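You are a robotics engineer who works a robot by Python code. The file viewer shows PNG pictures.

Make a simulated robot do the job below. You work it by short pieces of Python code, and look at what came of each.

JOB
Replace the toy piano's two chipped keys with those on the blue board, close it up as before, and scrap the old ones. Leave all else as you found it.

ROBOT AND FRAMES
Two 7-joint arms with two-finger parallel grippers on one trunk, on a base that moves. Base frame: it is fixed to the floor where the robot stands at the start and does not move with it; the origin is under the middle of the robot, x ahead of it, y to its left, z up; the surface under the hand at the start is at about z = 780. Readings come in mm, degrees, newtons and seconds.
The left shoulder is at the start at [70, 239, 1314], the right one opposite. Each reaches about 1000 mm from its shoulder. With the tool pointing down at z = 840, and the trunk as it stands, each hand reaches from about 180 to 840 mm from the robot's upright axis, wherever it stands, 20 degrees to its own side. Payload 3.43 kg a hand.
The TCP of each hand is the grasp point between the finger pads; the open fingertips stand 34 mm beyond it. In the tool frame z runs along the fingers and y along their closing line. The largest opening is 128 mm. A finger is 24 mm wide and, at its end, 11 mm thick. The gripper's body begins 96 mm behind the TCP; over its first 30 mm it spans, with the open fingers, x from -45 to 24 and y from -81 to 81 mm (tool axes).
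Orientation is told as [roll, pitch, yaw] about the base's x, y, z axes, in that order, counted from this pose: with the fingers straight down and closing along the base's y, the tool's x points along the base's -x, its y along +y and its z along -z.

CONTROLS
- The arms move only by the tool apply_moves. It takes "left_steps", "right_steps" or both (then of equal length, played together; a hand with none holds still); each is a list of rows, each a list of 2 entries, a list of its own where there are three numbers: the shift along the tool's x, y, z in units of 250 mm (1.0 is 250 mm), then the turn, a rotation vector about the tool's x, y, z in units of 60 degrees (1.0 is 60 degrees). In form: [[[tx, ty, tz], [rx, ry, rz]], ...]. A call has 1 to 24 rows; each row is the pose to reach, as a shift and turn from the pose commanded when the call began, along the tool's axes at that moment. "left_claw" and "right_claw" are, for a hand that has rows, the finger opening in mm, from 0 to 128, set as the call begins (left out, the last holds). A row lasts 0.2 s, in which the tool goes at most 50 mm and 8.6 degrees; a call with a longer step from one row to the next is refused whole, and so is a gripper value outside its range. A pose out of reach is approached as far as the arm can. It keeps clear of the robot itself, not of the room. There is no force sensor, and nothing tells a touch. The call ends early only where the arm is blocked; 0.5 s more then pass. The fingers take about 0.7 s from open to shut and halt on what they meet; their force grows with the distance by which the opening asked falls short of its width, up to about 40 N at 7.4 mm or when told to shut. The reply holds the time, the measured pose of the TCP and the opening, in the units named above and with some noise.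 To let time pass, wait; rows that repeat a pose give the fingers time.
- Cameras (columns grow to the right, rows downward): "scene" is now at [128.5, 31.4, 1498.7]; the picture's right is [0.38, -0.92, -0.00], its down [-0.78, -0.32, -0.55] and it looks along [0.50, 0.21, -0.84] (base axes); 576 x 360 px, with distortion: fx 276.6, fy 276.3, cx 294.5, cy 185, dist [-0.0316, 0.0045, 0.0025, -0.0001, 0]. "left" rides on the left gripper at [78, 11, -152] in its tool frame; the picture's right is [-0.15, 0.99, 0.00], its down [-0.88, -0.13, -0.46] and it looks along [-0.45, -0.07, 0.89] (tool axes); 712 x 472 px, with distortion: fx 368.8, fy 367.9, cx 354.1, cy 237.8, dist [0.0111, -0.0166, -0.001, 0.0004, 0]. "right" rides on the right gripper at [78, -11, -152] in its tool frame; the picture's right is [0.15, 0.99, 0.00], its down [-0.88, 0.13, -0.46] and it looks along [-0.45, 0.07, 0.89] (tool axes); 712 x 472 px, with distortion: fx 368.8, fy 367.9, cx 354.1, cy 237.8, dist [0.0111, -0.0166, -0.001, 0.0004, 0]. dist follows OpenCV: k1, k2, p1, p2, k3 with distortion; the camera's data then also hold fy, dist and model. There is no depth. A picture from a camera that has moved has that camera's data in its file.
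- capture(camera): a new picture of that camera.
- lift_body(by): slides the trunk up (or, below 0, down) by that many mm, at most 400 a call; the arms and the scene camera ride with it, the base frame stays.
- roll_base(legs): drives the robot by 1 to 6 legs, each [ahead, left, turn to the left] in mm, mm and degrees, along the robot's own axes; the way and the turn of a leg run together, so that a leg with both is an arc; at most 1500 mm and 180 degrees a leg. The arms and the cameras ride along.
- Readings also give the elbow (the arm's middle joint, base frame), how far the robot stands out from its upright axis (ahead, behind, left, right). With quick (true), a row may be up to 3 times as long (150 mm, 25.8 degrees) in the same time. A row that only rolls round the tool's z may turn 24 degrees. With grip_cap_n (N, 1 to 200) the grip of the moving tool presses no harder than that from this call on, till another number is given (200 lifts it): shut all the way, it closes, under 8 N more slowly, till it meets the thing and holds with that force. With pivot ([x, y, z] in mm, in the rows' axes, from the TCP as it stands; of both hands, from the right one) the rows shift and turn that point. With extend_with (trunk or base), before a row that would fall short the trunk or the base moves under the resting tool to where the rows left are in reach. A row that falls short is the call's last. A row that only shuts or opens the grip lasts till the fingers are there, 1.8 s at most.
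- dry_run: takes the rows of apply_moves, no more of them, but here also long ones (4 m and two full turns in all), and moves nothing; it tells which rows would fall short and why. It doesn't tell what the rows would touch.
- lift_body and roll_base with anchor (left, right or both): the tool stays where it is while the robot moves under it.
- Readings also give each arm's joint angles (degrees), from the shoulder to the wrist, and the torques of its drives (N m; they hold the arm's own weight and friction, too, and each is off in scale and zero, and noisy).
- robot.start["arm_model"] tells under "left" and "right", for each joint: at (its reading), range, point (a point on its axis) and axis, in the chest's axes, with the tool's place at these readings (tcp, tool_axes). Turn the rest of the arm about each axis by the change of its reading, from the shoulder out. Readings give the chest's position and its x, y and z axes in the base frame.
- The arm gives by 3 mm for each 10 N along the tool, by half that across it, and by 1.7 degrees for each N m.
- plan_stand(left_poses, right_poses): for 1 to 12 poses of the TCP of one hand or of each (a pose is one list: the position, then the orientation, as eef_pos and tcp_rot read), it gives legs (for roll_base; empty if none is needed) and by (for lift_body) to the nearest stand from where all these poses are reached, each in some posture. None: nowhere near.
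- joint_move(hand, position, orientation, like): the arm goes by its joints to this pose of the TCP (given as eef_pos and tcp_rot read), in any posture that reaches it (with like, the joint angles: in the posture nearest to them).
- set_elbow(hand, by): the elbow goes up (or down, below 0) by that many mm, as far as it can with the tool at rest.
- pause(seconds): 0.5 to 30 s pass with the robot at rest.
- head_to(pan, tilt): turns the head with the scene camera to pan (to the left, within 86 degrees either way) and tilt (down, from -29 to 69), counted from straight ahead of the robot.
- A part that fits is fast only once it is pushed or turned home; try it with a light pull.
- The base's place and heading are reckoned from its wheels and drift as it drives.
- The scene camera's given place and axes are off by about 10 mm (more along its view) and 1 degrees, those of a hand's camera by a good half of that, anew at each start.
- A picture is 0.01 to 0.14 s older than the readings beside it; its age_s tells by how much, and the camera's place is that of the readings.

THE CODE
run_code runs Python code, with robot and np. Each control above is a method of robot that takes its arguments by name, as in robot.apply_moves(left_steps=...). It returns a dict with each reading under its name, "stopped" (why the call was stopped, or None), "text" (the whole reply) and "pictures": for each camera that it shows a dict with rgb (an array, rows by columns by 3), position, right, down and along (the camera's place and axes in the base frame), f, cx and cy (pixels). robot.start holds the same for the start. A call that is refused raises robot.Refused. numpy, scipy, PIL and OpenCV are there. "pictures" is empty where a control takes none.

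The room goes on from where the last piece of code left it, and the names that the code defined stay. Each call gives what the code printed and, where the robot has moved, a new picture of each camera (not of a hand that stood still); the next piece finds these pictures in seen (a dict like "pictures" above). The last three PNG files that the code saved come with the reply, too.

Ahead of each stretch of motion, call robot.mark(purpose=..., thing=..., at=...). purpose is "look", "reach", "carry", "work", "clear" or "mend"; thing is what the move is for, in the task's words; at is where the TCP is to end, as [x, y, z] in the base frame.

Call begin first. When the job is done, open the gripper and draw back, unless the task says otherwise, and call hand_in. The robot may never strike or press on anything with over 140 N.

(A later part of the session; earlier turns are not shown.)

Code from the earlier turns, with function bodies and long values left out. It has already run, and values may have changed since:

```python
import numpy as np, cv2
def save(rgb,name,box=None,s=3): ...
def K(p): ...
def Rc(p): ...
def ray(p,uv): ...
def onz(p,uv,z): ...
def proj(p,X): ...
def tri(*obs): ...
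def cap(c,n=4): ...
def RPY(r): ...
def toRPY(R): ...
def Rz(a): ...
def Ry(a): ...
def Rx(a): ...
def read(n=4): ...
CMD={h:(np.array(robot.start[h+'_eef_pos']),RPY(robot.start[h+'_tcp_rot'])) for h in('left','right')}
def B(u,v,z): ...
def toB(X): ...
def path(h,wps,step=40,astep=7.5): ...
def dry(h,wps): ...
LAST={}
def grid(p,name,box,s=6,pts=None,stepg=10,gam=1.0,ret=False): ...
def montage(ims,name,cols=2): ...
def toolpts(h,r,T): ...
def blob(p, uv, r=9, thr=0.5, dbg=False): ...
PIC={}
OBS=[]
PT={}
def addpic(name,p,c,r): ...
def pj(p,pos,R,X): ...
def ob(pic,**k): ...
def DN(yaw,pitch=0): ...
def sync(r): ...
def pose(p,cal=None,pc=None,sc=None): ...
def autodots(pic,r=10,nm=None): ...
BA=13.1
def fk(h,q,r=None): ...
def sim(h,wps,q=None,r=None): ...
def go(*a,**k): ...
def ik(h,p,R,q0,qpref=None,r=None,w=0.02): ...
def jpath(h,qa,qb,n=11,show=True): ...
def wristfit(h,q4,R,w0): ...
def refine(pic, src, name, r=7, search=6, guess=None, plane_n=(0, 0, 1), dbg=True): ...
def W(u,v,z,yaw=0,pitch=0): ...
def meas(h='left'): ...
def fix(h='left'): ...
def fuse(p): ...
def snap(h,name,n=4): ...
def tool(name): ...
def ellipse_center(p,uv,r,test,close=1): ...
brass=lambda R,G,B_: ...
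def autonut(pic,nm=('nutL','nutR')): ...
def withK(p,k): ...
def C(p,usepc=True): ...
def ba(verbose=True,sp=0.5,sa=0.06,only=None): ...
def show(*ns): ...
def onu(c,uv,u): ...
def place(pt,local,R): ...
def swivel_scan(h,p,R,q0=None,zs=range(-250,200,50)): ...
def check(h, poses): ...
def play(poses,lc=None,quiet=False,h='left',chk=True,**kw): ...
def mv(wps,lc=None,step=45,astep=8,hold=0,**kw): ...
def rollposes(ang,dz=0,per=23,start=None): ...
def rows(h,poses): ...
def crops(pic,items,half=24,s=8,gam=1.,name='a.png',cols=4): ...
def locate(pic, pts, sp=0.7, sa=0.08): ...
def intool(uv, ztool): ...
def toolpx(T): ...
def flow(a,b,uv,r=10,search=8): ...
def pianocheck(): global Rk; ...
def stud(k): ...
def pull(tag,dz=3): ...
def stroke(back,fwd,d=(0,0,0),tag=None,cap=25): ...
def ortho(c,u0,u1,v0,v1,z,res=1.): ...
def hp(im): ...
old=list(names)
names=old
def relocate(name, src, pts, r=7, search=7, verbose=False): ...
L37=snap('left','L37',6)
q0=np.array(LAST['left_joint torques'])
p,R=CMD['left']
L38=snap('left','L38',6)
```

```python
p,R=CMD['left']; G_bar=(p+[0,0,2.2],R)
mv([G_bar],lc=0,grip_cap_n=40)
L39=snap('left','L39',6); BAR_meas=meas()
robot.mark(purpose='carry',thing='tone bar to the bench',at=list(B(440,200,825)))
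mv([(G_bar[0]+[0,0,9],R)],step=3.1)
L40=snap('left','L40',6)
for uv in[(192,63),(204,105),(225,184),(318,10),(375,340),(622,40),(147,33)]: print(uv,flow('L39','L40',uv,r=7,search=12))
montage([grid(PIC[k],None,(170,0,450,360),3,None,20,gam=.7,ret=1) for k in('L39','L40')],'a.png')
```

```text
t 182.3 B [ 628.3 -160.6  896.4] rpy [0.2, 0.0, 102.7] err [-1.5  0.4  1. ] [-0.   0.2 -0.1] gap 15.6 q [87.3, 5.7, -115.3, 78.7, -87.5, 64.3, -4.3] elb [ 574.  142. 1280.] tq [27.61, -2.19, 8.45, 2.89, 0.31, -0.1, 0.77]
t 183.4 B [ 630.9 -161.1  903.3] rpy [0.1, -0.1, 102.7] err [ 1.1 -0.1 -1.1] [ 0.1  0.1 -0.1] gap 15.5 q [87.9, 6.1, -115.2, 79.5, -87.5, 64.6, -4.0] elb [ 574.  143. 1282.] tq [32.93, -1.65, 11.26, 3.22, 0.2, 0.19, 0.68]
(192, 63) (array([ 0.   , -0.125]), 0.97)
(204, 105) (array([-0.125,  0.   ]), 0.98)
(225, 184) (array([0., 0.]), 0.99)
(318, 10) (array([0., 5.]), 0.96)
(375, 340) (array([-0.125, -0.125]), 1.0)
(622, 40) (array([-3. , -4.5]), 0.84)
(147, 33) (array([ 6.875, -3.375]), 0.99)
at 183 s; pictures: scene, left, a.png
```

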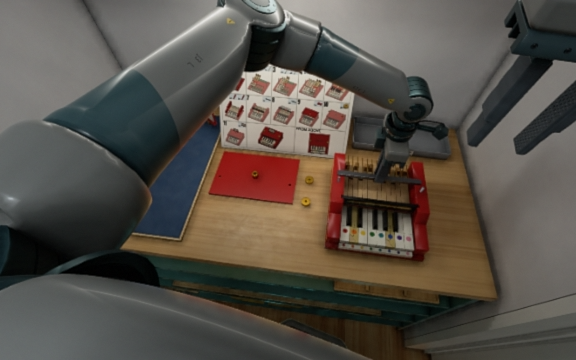

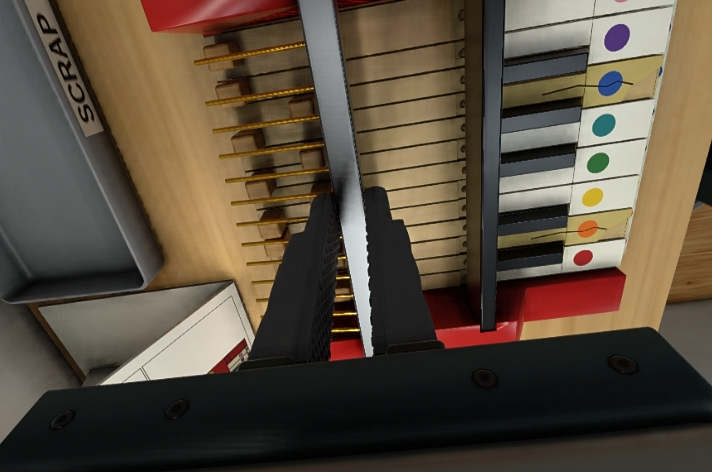

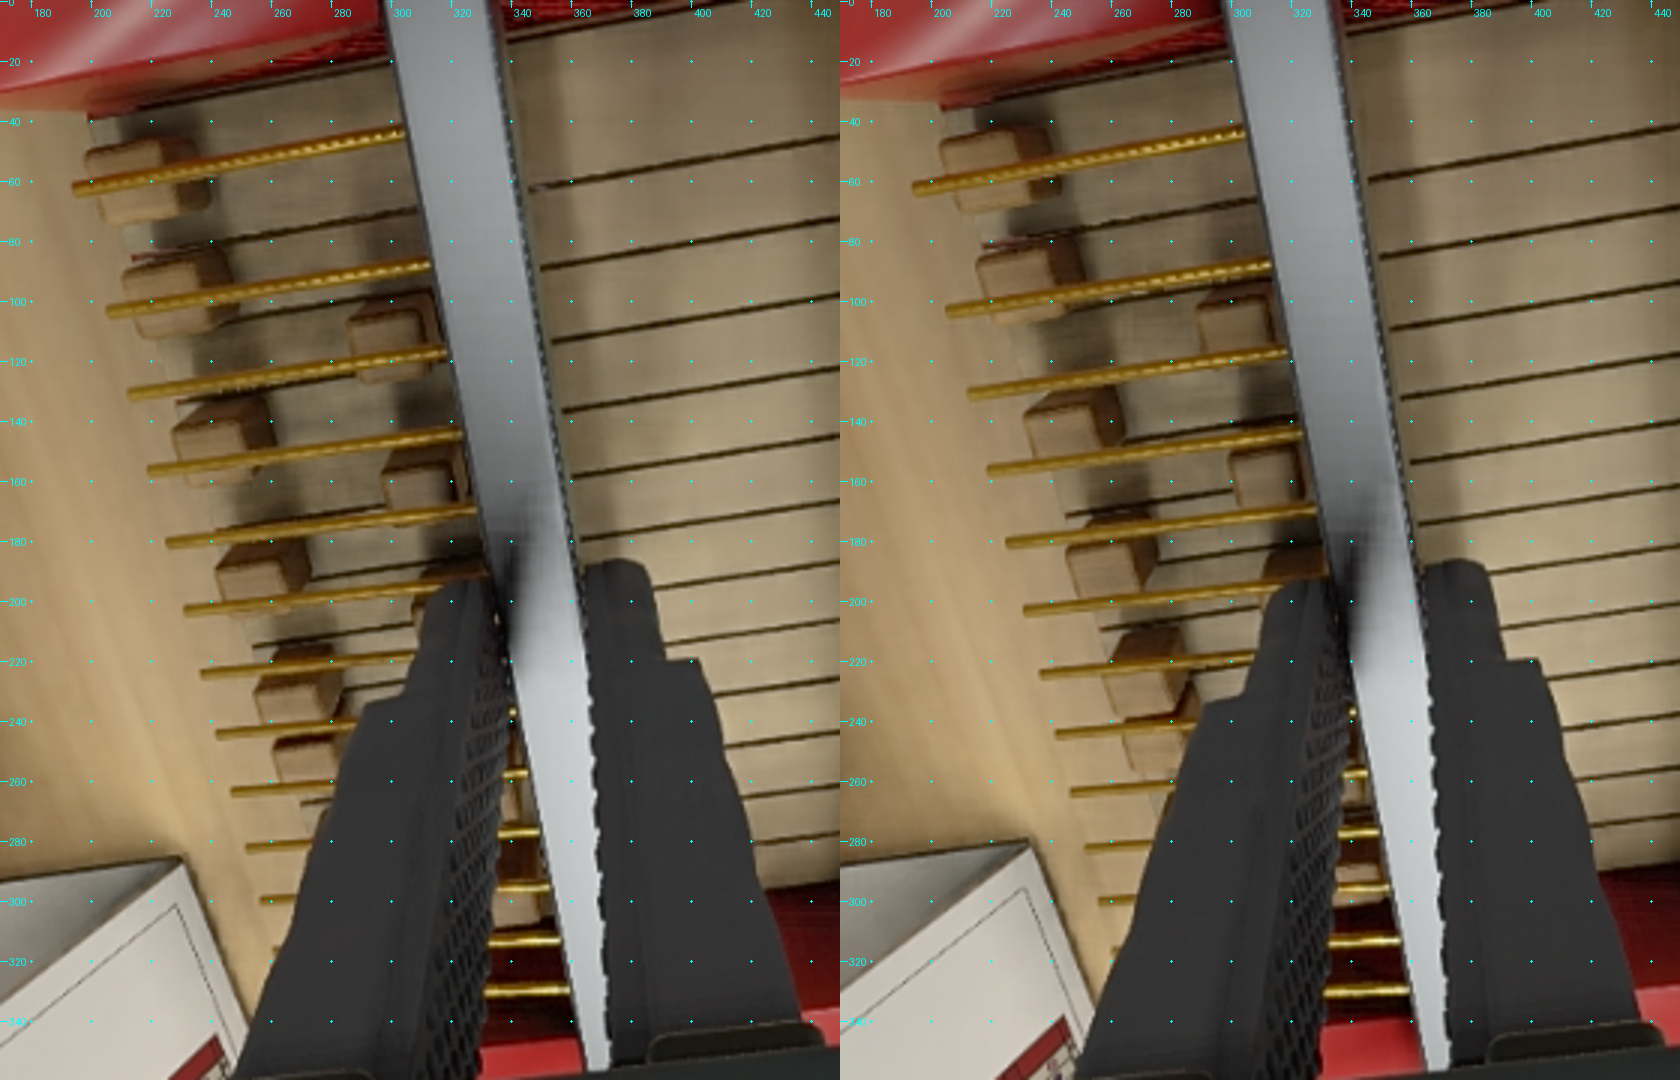

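```python
p,R=G_bar
mv([(p+[0,0,20],R)],step=6); L41=snap('left','L41',6)
mv([(p+[0,0,52],R)],step=16); L42=snap('left','L42',6)
for uv in[(195,63),(207,103),(226,180)]: print(uv,flow('L39','L42',uv,r=5,search=6))
w=[W(600,-20,950,90),W(440,190,930,90),W(425,205,870,90),W(425,205,825,90)]; sim('left',w)
R10=snap('right','R10',8); S10=snap('scene','S10',8)
montage([grid(S10,None,(320,140,440,220),8,None,20,gam=.8,ret=1),grid(L42,None,(200,0,440,360),3,None,20,gam=.8,ret=1)],'a.png')
```

```text
t 184.4 B [ 629.9 -159.6  914.8] rpy [0.1, -0.1, 102.7] err [ 0.1  1.4 -0.6] [ 0.1  0.1 -0.1] gap 15.5 q [88.9, 6.3, -114.7, 80.3, -86.9, 65.4, -3.7] elb [ 575.  142. 1290.] tq [32.46, -2.13, 11.63, 2.47, 0.34, 0.03, 0.65]
t 185.3 B [ 630.2 -161.   947.8] rpy [0.1, -0.1, 102.8] err [ 0.4 -0.   0.4] [0.1 0.1 0. ] gap 15.5 q [91.6, 7.0, -113.1, 82.3, -85.2, 67.5, -3.4] elb [ 577.  149. 1313.] tq [31.94, -3.39, 12.03, 2.74, 0.29, 0.08, 0.57]
(195, 63) (array([0., 0.]), 0.95)
(207, 103) (array([-0.125,  0.   ]), 0.97)
(226, 180) (array([-0.125,  0.   ]), 0.99)
left elbow v extreme 488.0 worst swivel 539.0 miss 0.0 dist 599.0 q end [  81.   52. -135.  134. -134.   60.   19.]
at 185 s; pictures: scene, left, a.png
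```

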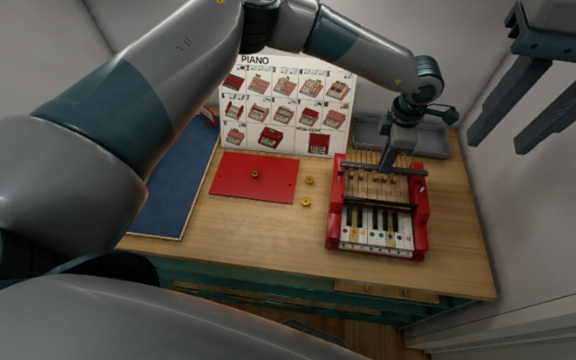

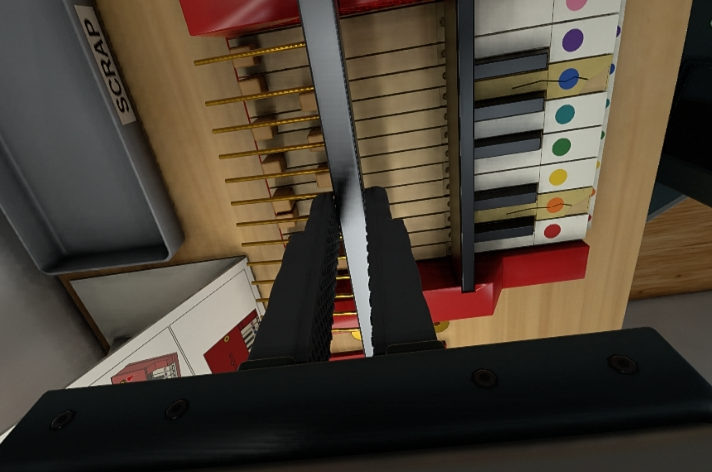

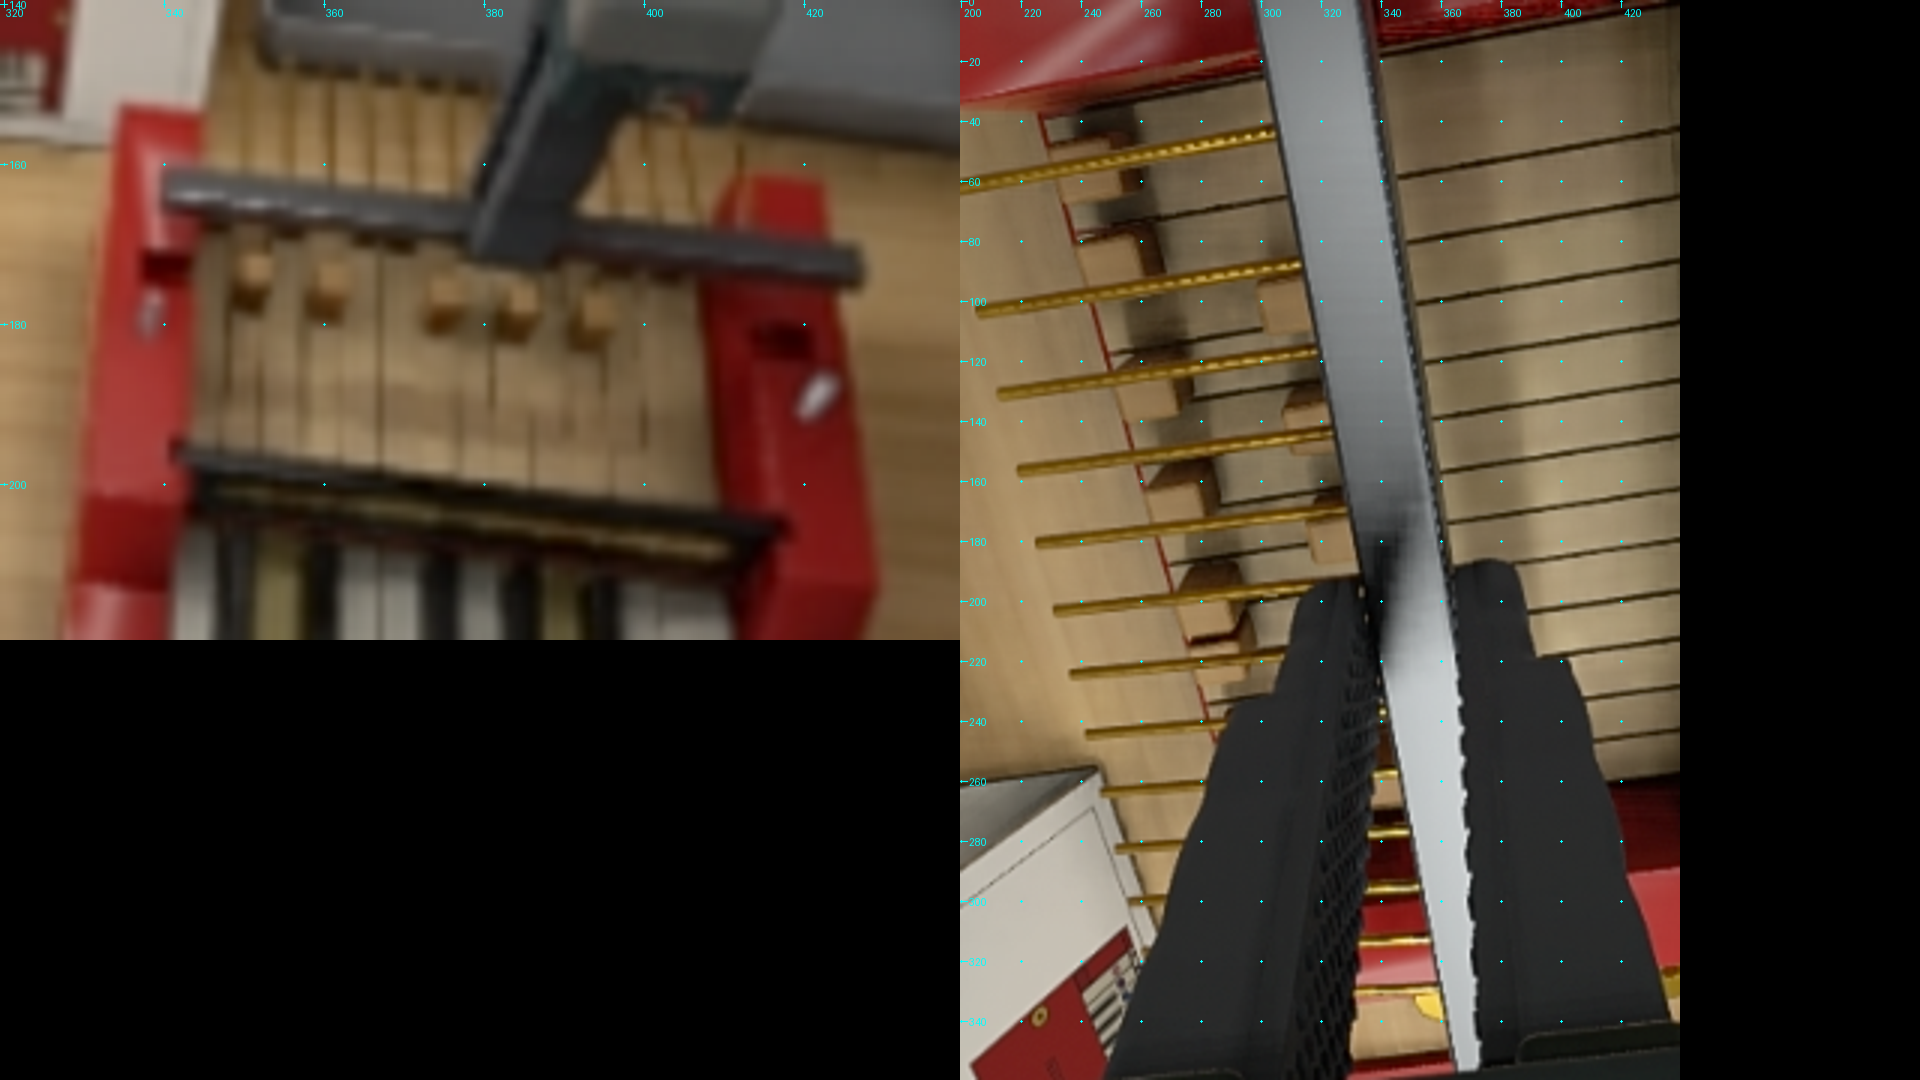

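```python
fix(); mv([W(600,-20,952,90),W(450,180,935,90),W(425,205,875,90),W(425,205,834,90)],step=30)
L43=snap('left','L43',3); print(flow('L39','L43',(195,63),r=5))
def touch(zt,zmin,step=2.,thr=2.2):
    # lower straight to zt, then on in small steps till the shoulder torque shows the touch
    p,R=CMD['left']; base=None
    z=zt
    while True:
        n=max(1,int(np.ceil((CMD['left'][0][2]-z)/5)))
        z0=CMD['left'][0][2]; play([(np.r_[p[:2],z0+(z-z0)*i/n],R) for i in range(1,n+1)],quiet=True,chk=False)
        tq=np.array(LAST['left_joint torques']); zz=LAST['left_eef_pos'][2]
        print('cmd',round(z,1),'z',zz,'tq',tq[[0,1,2,3,4,5]])
        if base is None: base=T0
        if tq[0]+tq[2]<base[0]+base[2]-thr*1.4 and zz-z>1.2 or z<=zmin: break
        z=max(z-step,zmin)
fix(); T0=np.array(LAST['left_joint torques']); CMD['left']=(CMD['left'][0],CMD['left'][1])
touch(822.5,817)
L44=snap('left','L44',3); print(flow('L39','L44',(195,63),r=5))
```

```text
t 190.3 B [425.  206.2 833.2] rpy [0.1, 0.2, 103.1] err [ 0.   1.2 -0.8] [-0.2  0.1 -0. ] gap 15.5 q [74.8, 56.3, -124.0, 135.0, -132.2, 66.0, 13.8] elb [ 472.  500. 1225.] tq [17.82, 0.95, 7.74, 8.51, 0.32, 0.16, 0.68]
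(array([-0.375, -0.25 ]), 0.8)
cmd 822.5 z 822.1 tq [17.97  1.28  8.14  8.95  0.18  0.04]
cmd 820.5 z 821.8 tq [17.62  1.48  7.17  8.4   0.25  0.14]
cmd 818.5 z 821.6 tq [16.7   1.67  8.14  8.39  0.15 -0.27]
cmd 817 z 821.4 tq [16.1   0.14  7.11  6.79  0.13 -0.54]
(array([-1.25 ,  4.125]), 0.74)
at 193 s; pictures: scene, left
```

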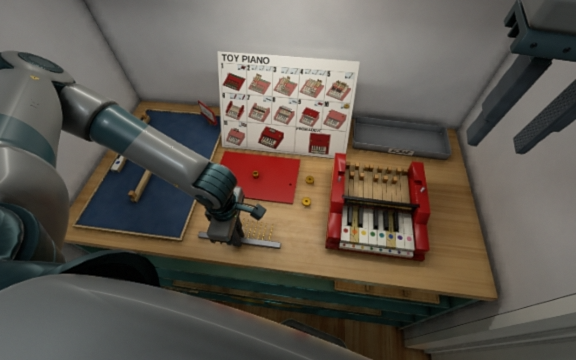

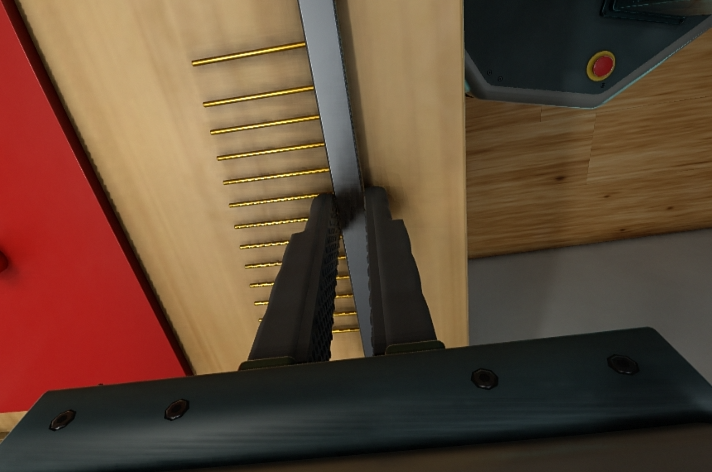

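```python
robot.mark(purpose='clear',thing='tone bar on the bench',at=list(B(425,205,880)))
p,R=CMD['left']; BAR_down=(np.r_[p[:2],822.],R)
play([BAR_down],quiet=True); mv([BAR_down],lc=26)
L45=snap('left','L45',4); BAR_down_meas=meas()
robot.mark(purpose='reach',thing='stop rail',at=list(B(555,-161,880)))
mv([W(425,205,875,90),W(500,20,945,90),W(555.2,-161,935,90)])
L46=snap('left','L46',8)
relocate('L46','L36',['pur','teal','grn','yel','red','railLF','ckLFo','ckLFi'])
grid(L46,'a.png',(60,0,540,380),4,None,20,gam=.8)
```

```text
t 194.0 B [426.3 205.9 821.1] rpy [0.3, 0.1, 103.2] err [ 1.3 -0.3 -0.9] [0.1 0.2 0.1] gap 25.6 q [73.1, 55.7, -123.7, 133.5, -133.2, 65.2, 13.7] elb [ 468.  502. 1218.] tq [17.41, 0.69, 7.34, 7.51, 0.32, 0.13, 0.73]
t 197.8 B [ 556.8 -160.9  934.4] rpy [-0.2, -0.2, 103.1] err [ 1.6  0.1 -0.6] [ 0.2 -0.1 -0. ] gap 25.6 q [84.3, 9.0, -105.1, 94.2, -97.4, 74.7, 10.0] elb [ 578.  161. 1266.] tq [28.62, -2.86, 10.66, 4.93, 0.24, -0.07, 0.68]
L46 pc [ 0.01  0.05 -0.06  0.24 -0.11 -0.73] res [-0.1 -0.4 -0.2  0.  -0.2  0.1 -0.2  0.2 -0.2  0.4  0.9 -0.4]
['pur', 'teal', 'grn', 'yel', 'red', 'railLF'] tool [ 556.9 -161.   933.6] [-0.22 -0.11 90.15]
at 198 s; pictures: scene, left, a.png
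```

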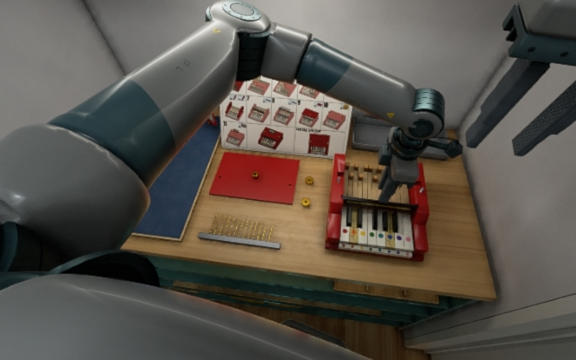

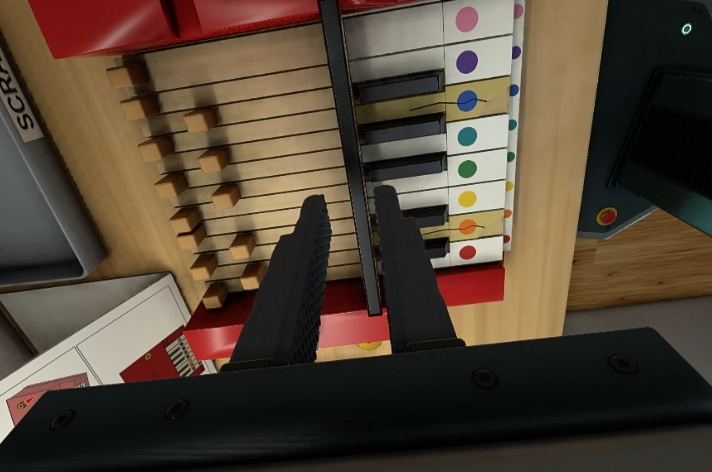

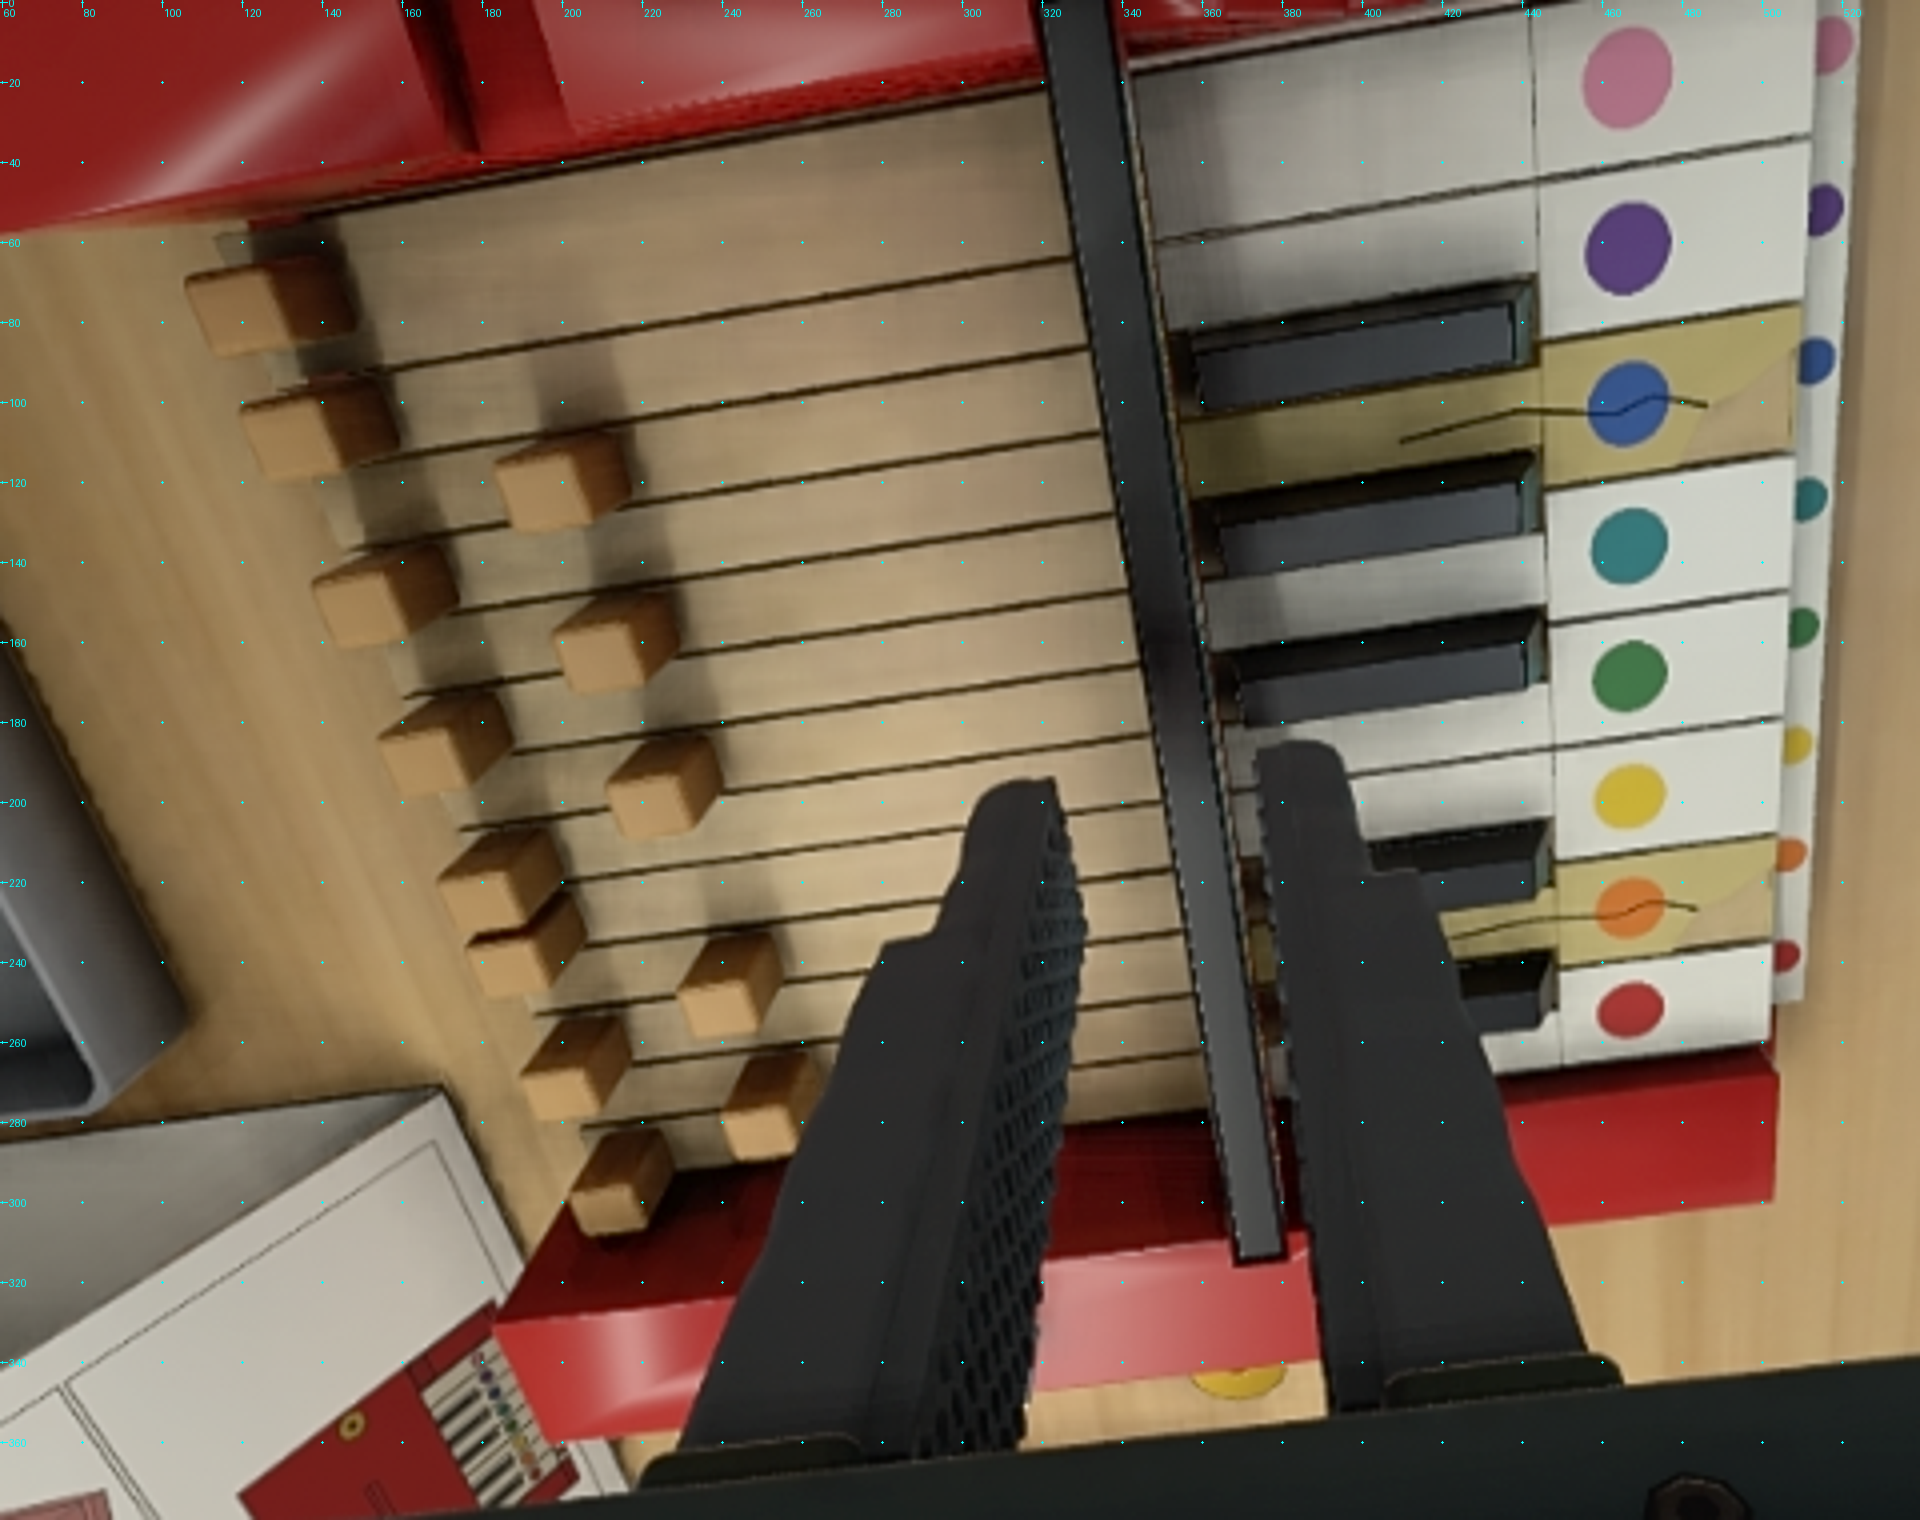

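```python
c=C('L46')
for uv in[(319.5,5),(337.5,5),(367.5,312),(380.5,312)]: print(toB(onz(c,uv,866.5)).round(1))
uc=np.mean([toB(onz(c,uv,866.5))[0] for uv in[(319.5,5),(337.5,5),(367.5,312),(380.5,312)]]); print(uc)
CMD['left']=tool('L46'); G_rail=W(uc,-161,885,89.8)
mv([W(uc,-161,905,89.8),G_rail],step=16,lc=20)
L47=snap('left','L47',4); relocate('L47','L46',['pur','teal','grn','yel','red'])
grid(L47,'a.png',(290,140,420,280),7,None,10,gam=.6)
```

```text
[ 558.6 -259.6  866.5]
[ 549.6 -258.3  866.5]
[560.5 -62.  866.5]
[550.8 -60.6 866.5]
554.8796453204518
t 199.0 B [ 554.7 -162.5  884.9] rpy [-0.1, -0.2, 102.6] err [-0.2 -1.5 -0.1] [ 0.2 -0.1 -0.3] gap 19.4 q [80.7, 7.8, -108.1, 91.1, -100.4, 71.3, 9.1] elb [ 569.  156. 1236.] tq [28.05, -3.23, 10.91, 4.37, 0.14, -0.01, 0.63]
L47 pc [-0.05 -0.   -0.03  0.27  0.4   0.59] res [-0.2 -0.1 -0.1  0.   0.1  0.1  0.1  0.1  0.1  0.1]
['pur', 'teal', 'grn', 'yel', 'red'] tool [ 554.5 -161.9  885.5] [-0.1  -0.23 89.51]
at 199 s; pictures: scene, left, a.png
```

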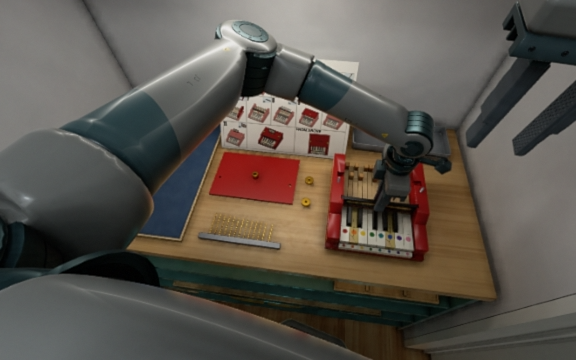

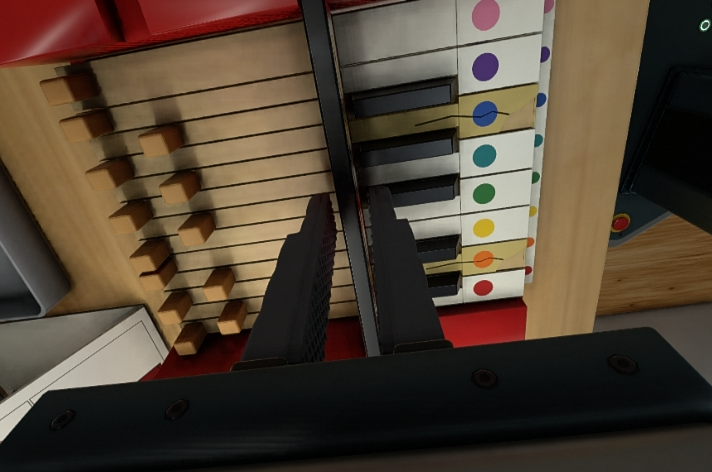

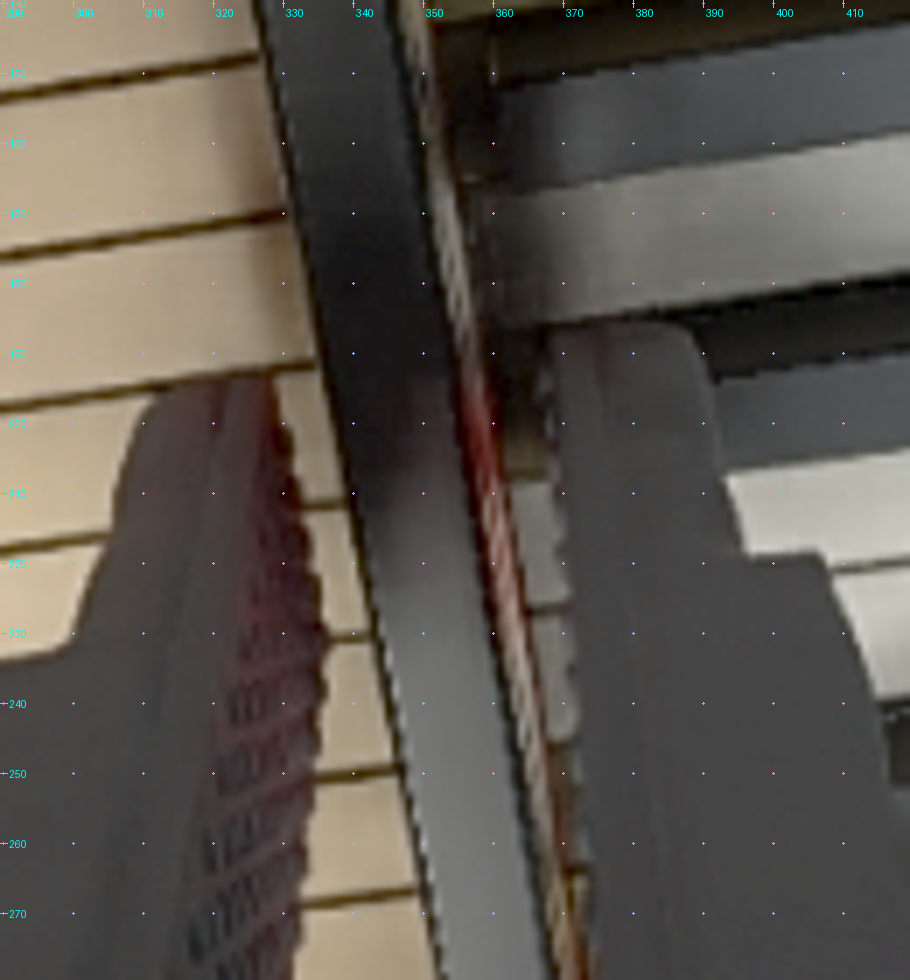

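```python
mv([G_rail],lc=0,grip_cap_n=20)
L48=snap('left','L48',4); relocate('L48','L47',['pur','teal','grn','yel','red'])
robot.mark(purpose='carry',thing='stop rail to the bench',at=list(B(531,205,835)))
p,R=G_rail
mv([(p+[0,0,12],R)],step=5); L49=snap('left','L49',4)
mv([(p+[0,0,42],R)],step=8); L50=snap('left','L50',6); relocate('L50','L46',['pur','teal','grn','yel','red'])
mv([(p+[0,0,68],R)],step=15); L51=snap('left','L51',6)
R11=snap('right','R11',8); S11=snap('scene','S11',8)
montage([grid(S11,None,(320,160,440,240),8,None,20,gam=.7,ret=1),grid(R11,None,(290,120,460,220),5,None,20,gam=.7,ret=1),grid(L50,None,(280,0,440,370),2,None,20,gam=.7,ret=1),grid(L51,None,(280,0,440,370),2,None,20,gam=.7,ret=1)],'a.png')
```

```text
t 199.7 B [ 554.7 -160.3  884.5] rpy [0.0, -0.2, 102.6] err [-0.2  0.7 -0.5] [ 0.2  0.  -0.3] gap 9.2 q [80.7, 7.8, -108.0, 91.0, -100.2, 71.3, 8.9] elb [ 569.  156. 1236.] tq [28.28, -3.29, 11.41, 4.39, 0.27, 0.11, 0.6]
L48 pc [-0.    0.01 -0.02  0.58 -0.56  0.48] res [-0.1 -0.2 -0.1  0.   0.   0.   0.   0.1  0.1  0.1]
['pur', 'teal', 'grn', 'yel', 'red'] tool [ 555.2 -161.4  884.9] [-1.000e-02 -2.100e-01  8.954e+01]
t 200.7 B [ 554.1 -161.2  896.4] rpy [0.0, -0.2, 102.8] err [-0.8 -0.2 -0.6] [ 0.2  0.  -0.1] gap 8.8 q [81.7, 8.0, -107.5, 91.9, -99.5, 72.1, 9.3] elb [ 573.  157. 1242.] tq [28.93, -3.18, 11.09, 4.23, 0.58, 0.04, 0.55]
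t 202.0 B [ 553.1 -163.4  926.8] rpy [-0.1, -0.4, 102.5] err [-1.8 -2.4 -0.2] [ 0.4 -0.  -0.4] gap 8.8 q [84.1, 8.5, -105.8, 93.8, -97.4, 74.1, 9.7] elb [ 574.  160. 1264.] tq [29.52, -3.15, 11.69, 4.85, 0.43, 0.13, 0.72]
L50 pc [-0.01  0.03 -0.02  0.65 -0.24  0.34] res [-0.2 -0.2 -0.1  0.   0.   0.   0.1  0.1  0.1  0.1]
['pur', 'teal', 'grn', 'yel', 'red'] tool [ 553.7 -163.2  927.7] [-0.09 -0.33 89.48]
t 202.9 B [ 553.  -163.6  953.8] rpy [-0.1, -0.3, 102.5] err [-1.9 -2.6  0.8] [ 0.3 -0.  -0.4] gap 8.8 q [86.1, 8.9, -104.3, 95.2, -95.5, 75.7, 10.1] elb [ 578.  162. 1279.] tq [29.03, -3.47, 11.25, 4.3, 0.35, 0.11, 0.6]
at 203 s; pictures: scene, left, a.png
```

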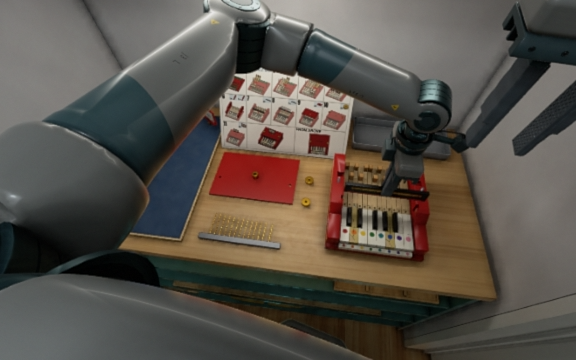

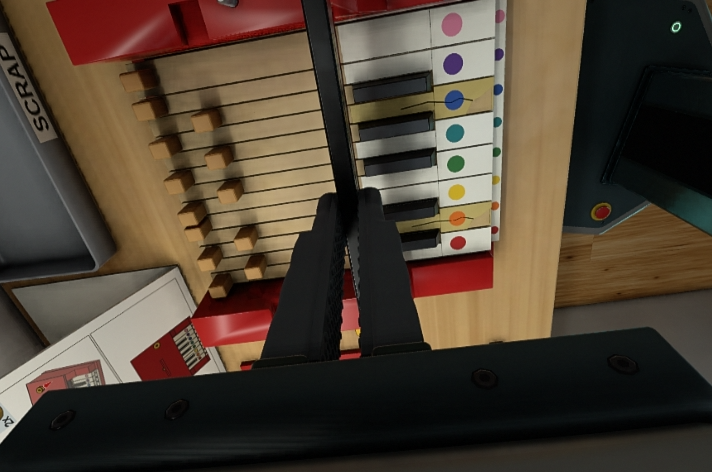

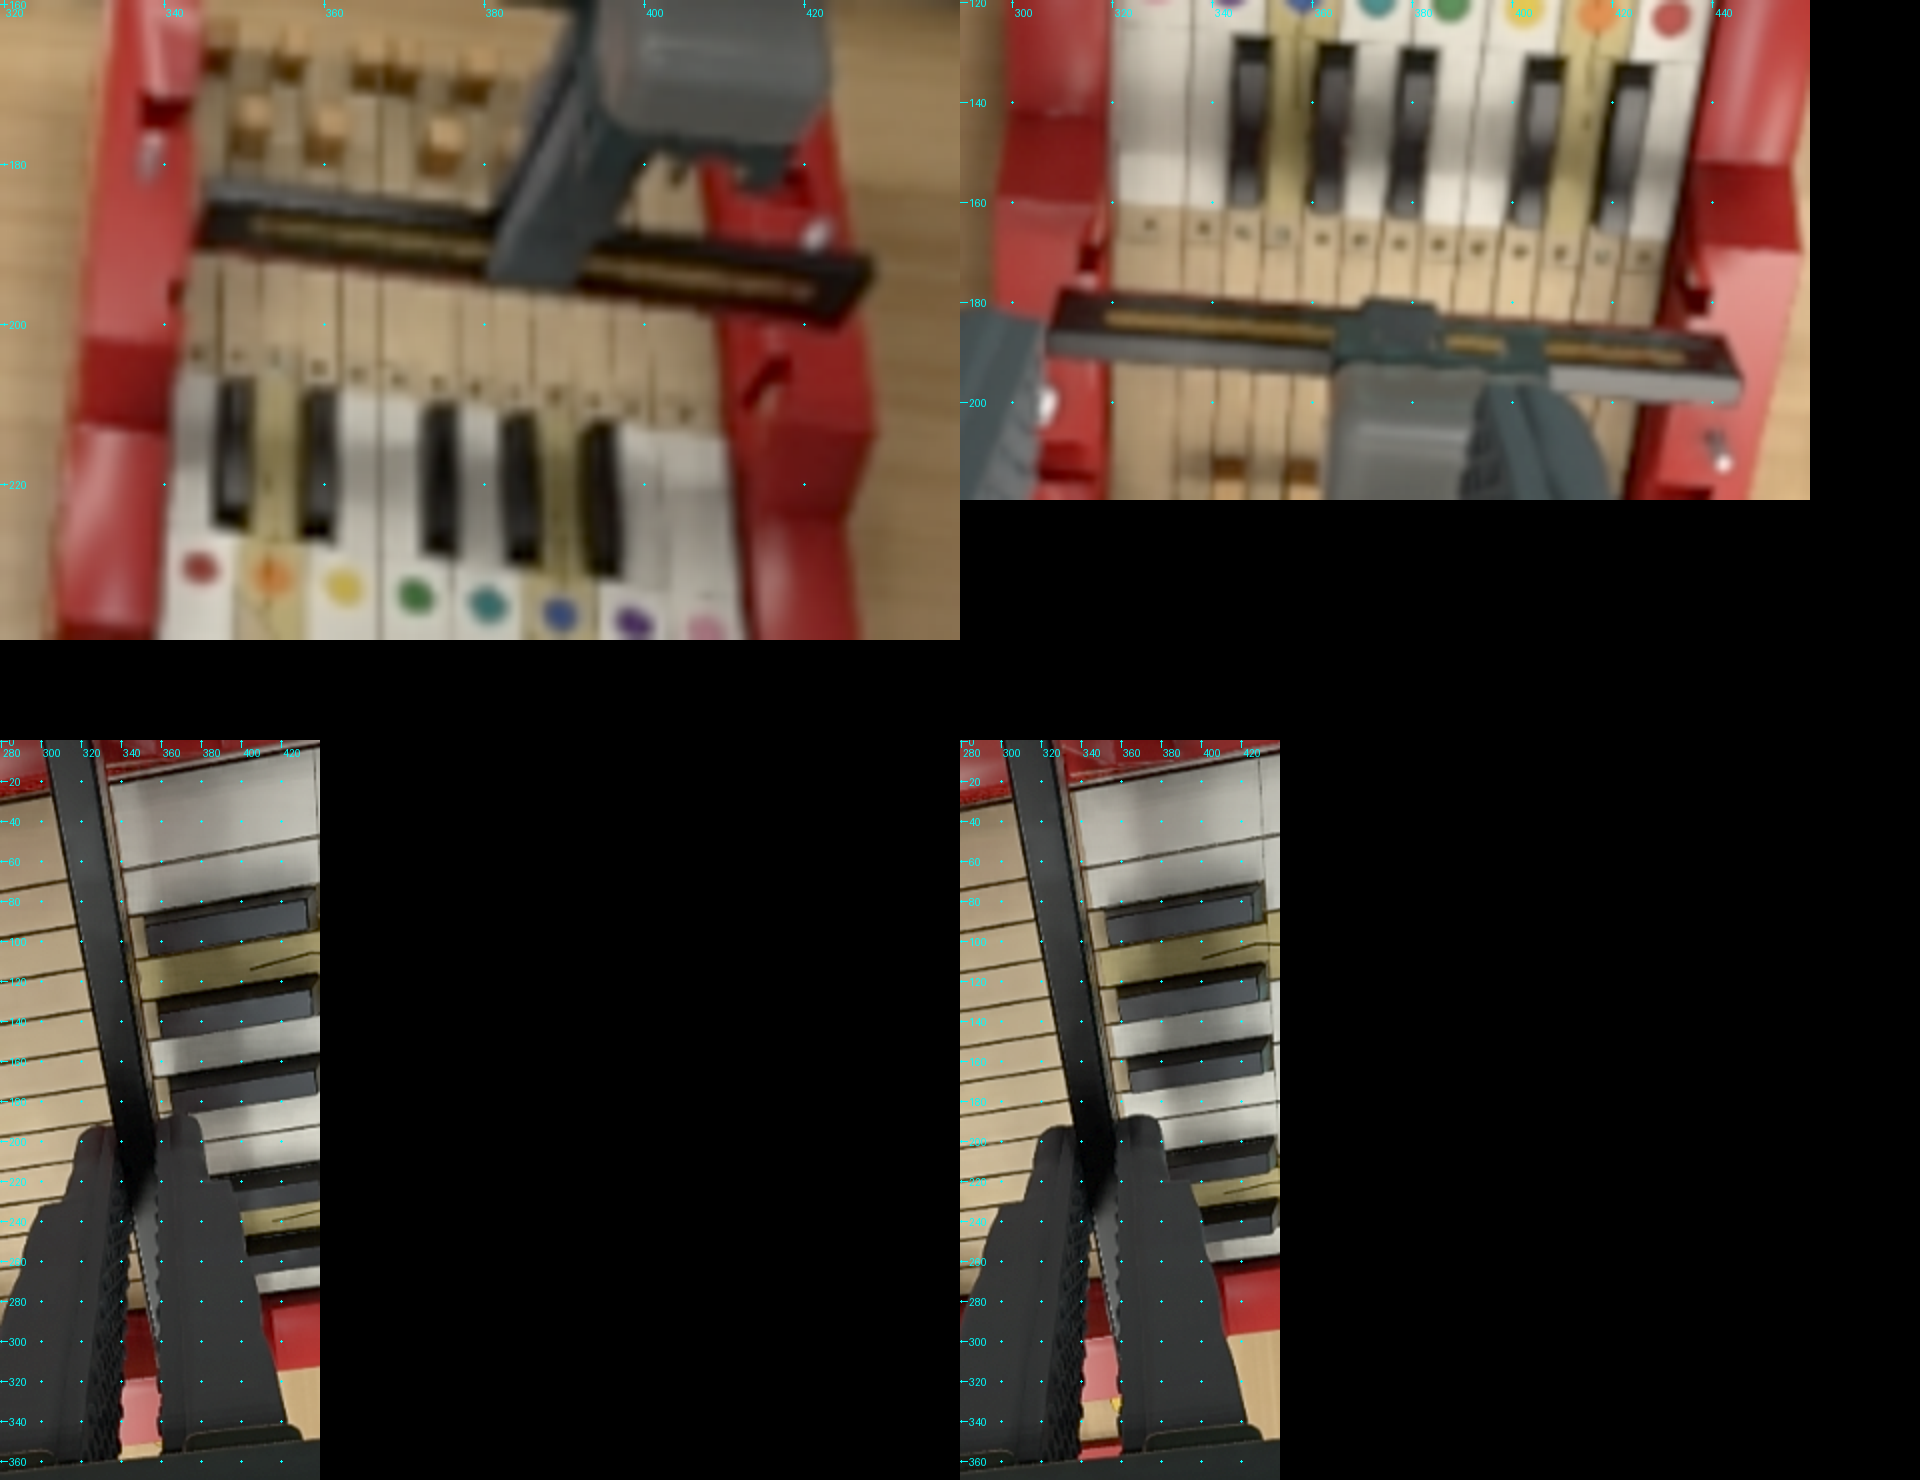

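```python
fix(); mv([W(545,-20,955,90),W(531,180,935,90),W(531,205,890,90),W(531,205,848,90)],step=40)
fix(); T0=np.array(LAST['left_joint torques'])
def touch(zt,zmin,step=2.):
    p,R=CMD['left']; z=zt; prev=None
    while True:
        z0=CMD['left'][0][2]; n=max(1,int(np.ceil((z0-z)/5)))
        play([(np.r_[p[:2],z0+(z-z0)*i/n],R) for i in range(1,n+1)],quiet=True,chk=False)
        tq=np.array(LAST['left_joint torques']); zz=LAST['left_eef_pos'][2]
        print('cmd',round(z,1),'z',zz,'dtq',(tq-T0)[:6].round(1))
        if (zz-z>1.8 and tq[0]<T0[0]-1.0) or z<=zmin: break
        z=max(z-step,zmin)
touch(837,829,3)
L52=snap('left','L52',3)
```

```text
t 206.9 B [530.3 205.5 845.1] rpy [0.3, 0.1, 103.5] err [-0.7  0.5 -2.9] [-0.2  0.3  0.4] gap 8.8 q [79.8, 55.8, -118.7, 121.2, -116.4, 62.3, -3.2] elb [ 482.  497. 1252.] tq [20.41, -0.2, 9.31, 6.3, 0.14, 0.09, 0.75]
cmd 837 z 837.8 dtq [-0.7  0.6 -0.8 -0.3  0.  -0.2]
cmd 834 z 834.6 dtq [-0.3  0.1 -0.4  0.   0.3 -0.2]
cmd 831 z 832.2 dtq [-0.2  1.1  0.1  0.3  0.1 -0.1]
cmd 829 z 831.7 dtq [-1.   0.2 -1.  -0.6  0.1  0.1]
at 210 s; pictures: scene, left
```

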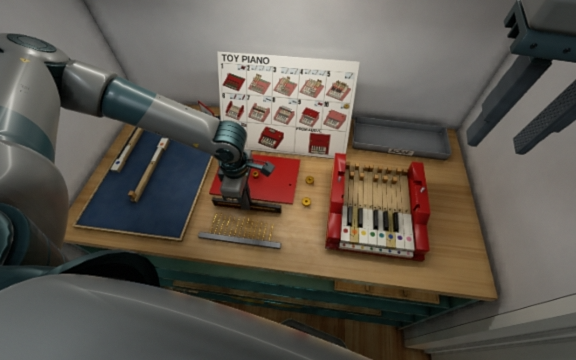

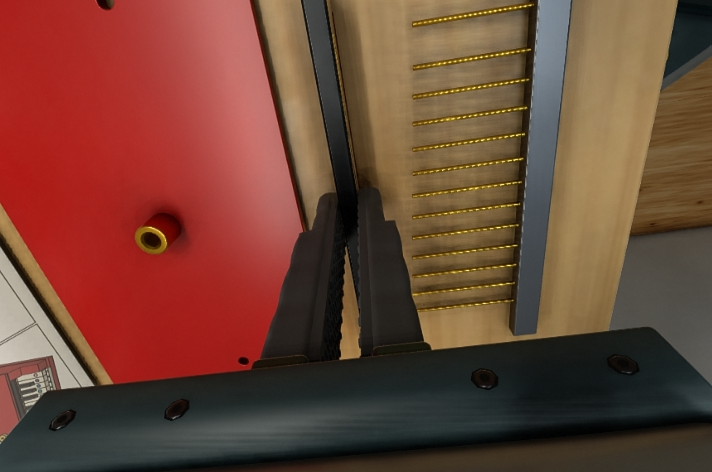

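```python
robot.mark(purpose='clear',thing='stop rail on the bench',at=list(B(531,205,885)))
p,R=CMD['left']; RAIL_down=(np.r_[p[:2],831.2],R)
play([RAIL_down],quiet=True); mv([RAIL_down],lc=24)
L53=snap('left','L53',4); RAIL_down_meas=meas()
mv([(RAIL_down[0]+[0,0,50],R)],step=25)
L54=snap('left','L54',4); S12=snap('scene','S12',8); R12=snap('right','R12',8)
montage([grid(L46,None,(100,50,280,320),5,None,10,gam=.8,ret=1),grid(L47,None,(30,60,260,360),4,None,10,gam=.8,ret=1)],'a.png')
grid(S12,'b.png',(100,100,190,215),12,None,10,gam=.8)
```

```text
t 210.6 B [530.1 205.8 833. ] rpy [0.5, 0.0, 103.4] err [-0.1  0.3  1.8] [ 0.1  0.2 -0.1] gap 23.9 q [78.3, 55.1, -118.6, 119.8, -117.3, 61.4, -3.2] elb [ 483.  494. 1244.] tq [21.14, 0.01, 8.94, 6.04, 0.38, -0.01, 0.66]
t 211.7 B [530.6 205.5 880.5] rpy [0.4, 0.2, 103.3] err [ 0.3  0.  -0.7] [-0.1  0.1 -0.2] gap 23.9 q [82.5, 57.5, -116.7, 124.3, -113.4, 65.5, -3.9] elb [ 474.  505. 1267.] tq [20.74, -0.23, 9.59, 6.72, 0.29, -0.04, 0.61]
at 212 s; pictures: scene, left, a.png, b.png
```

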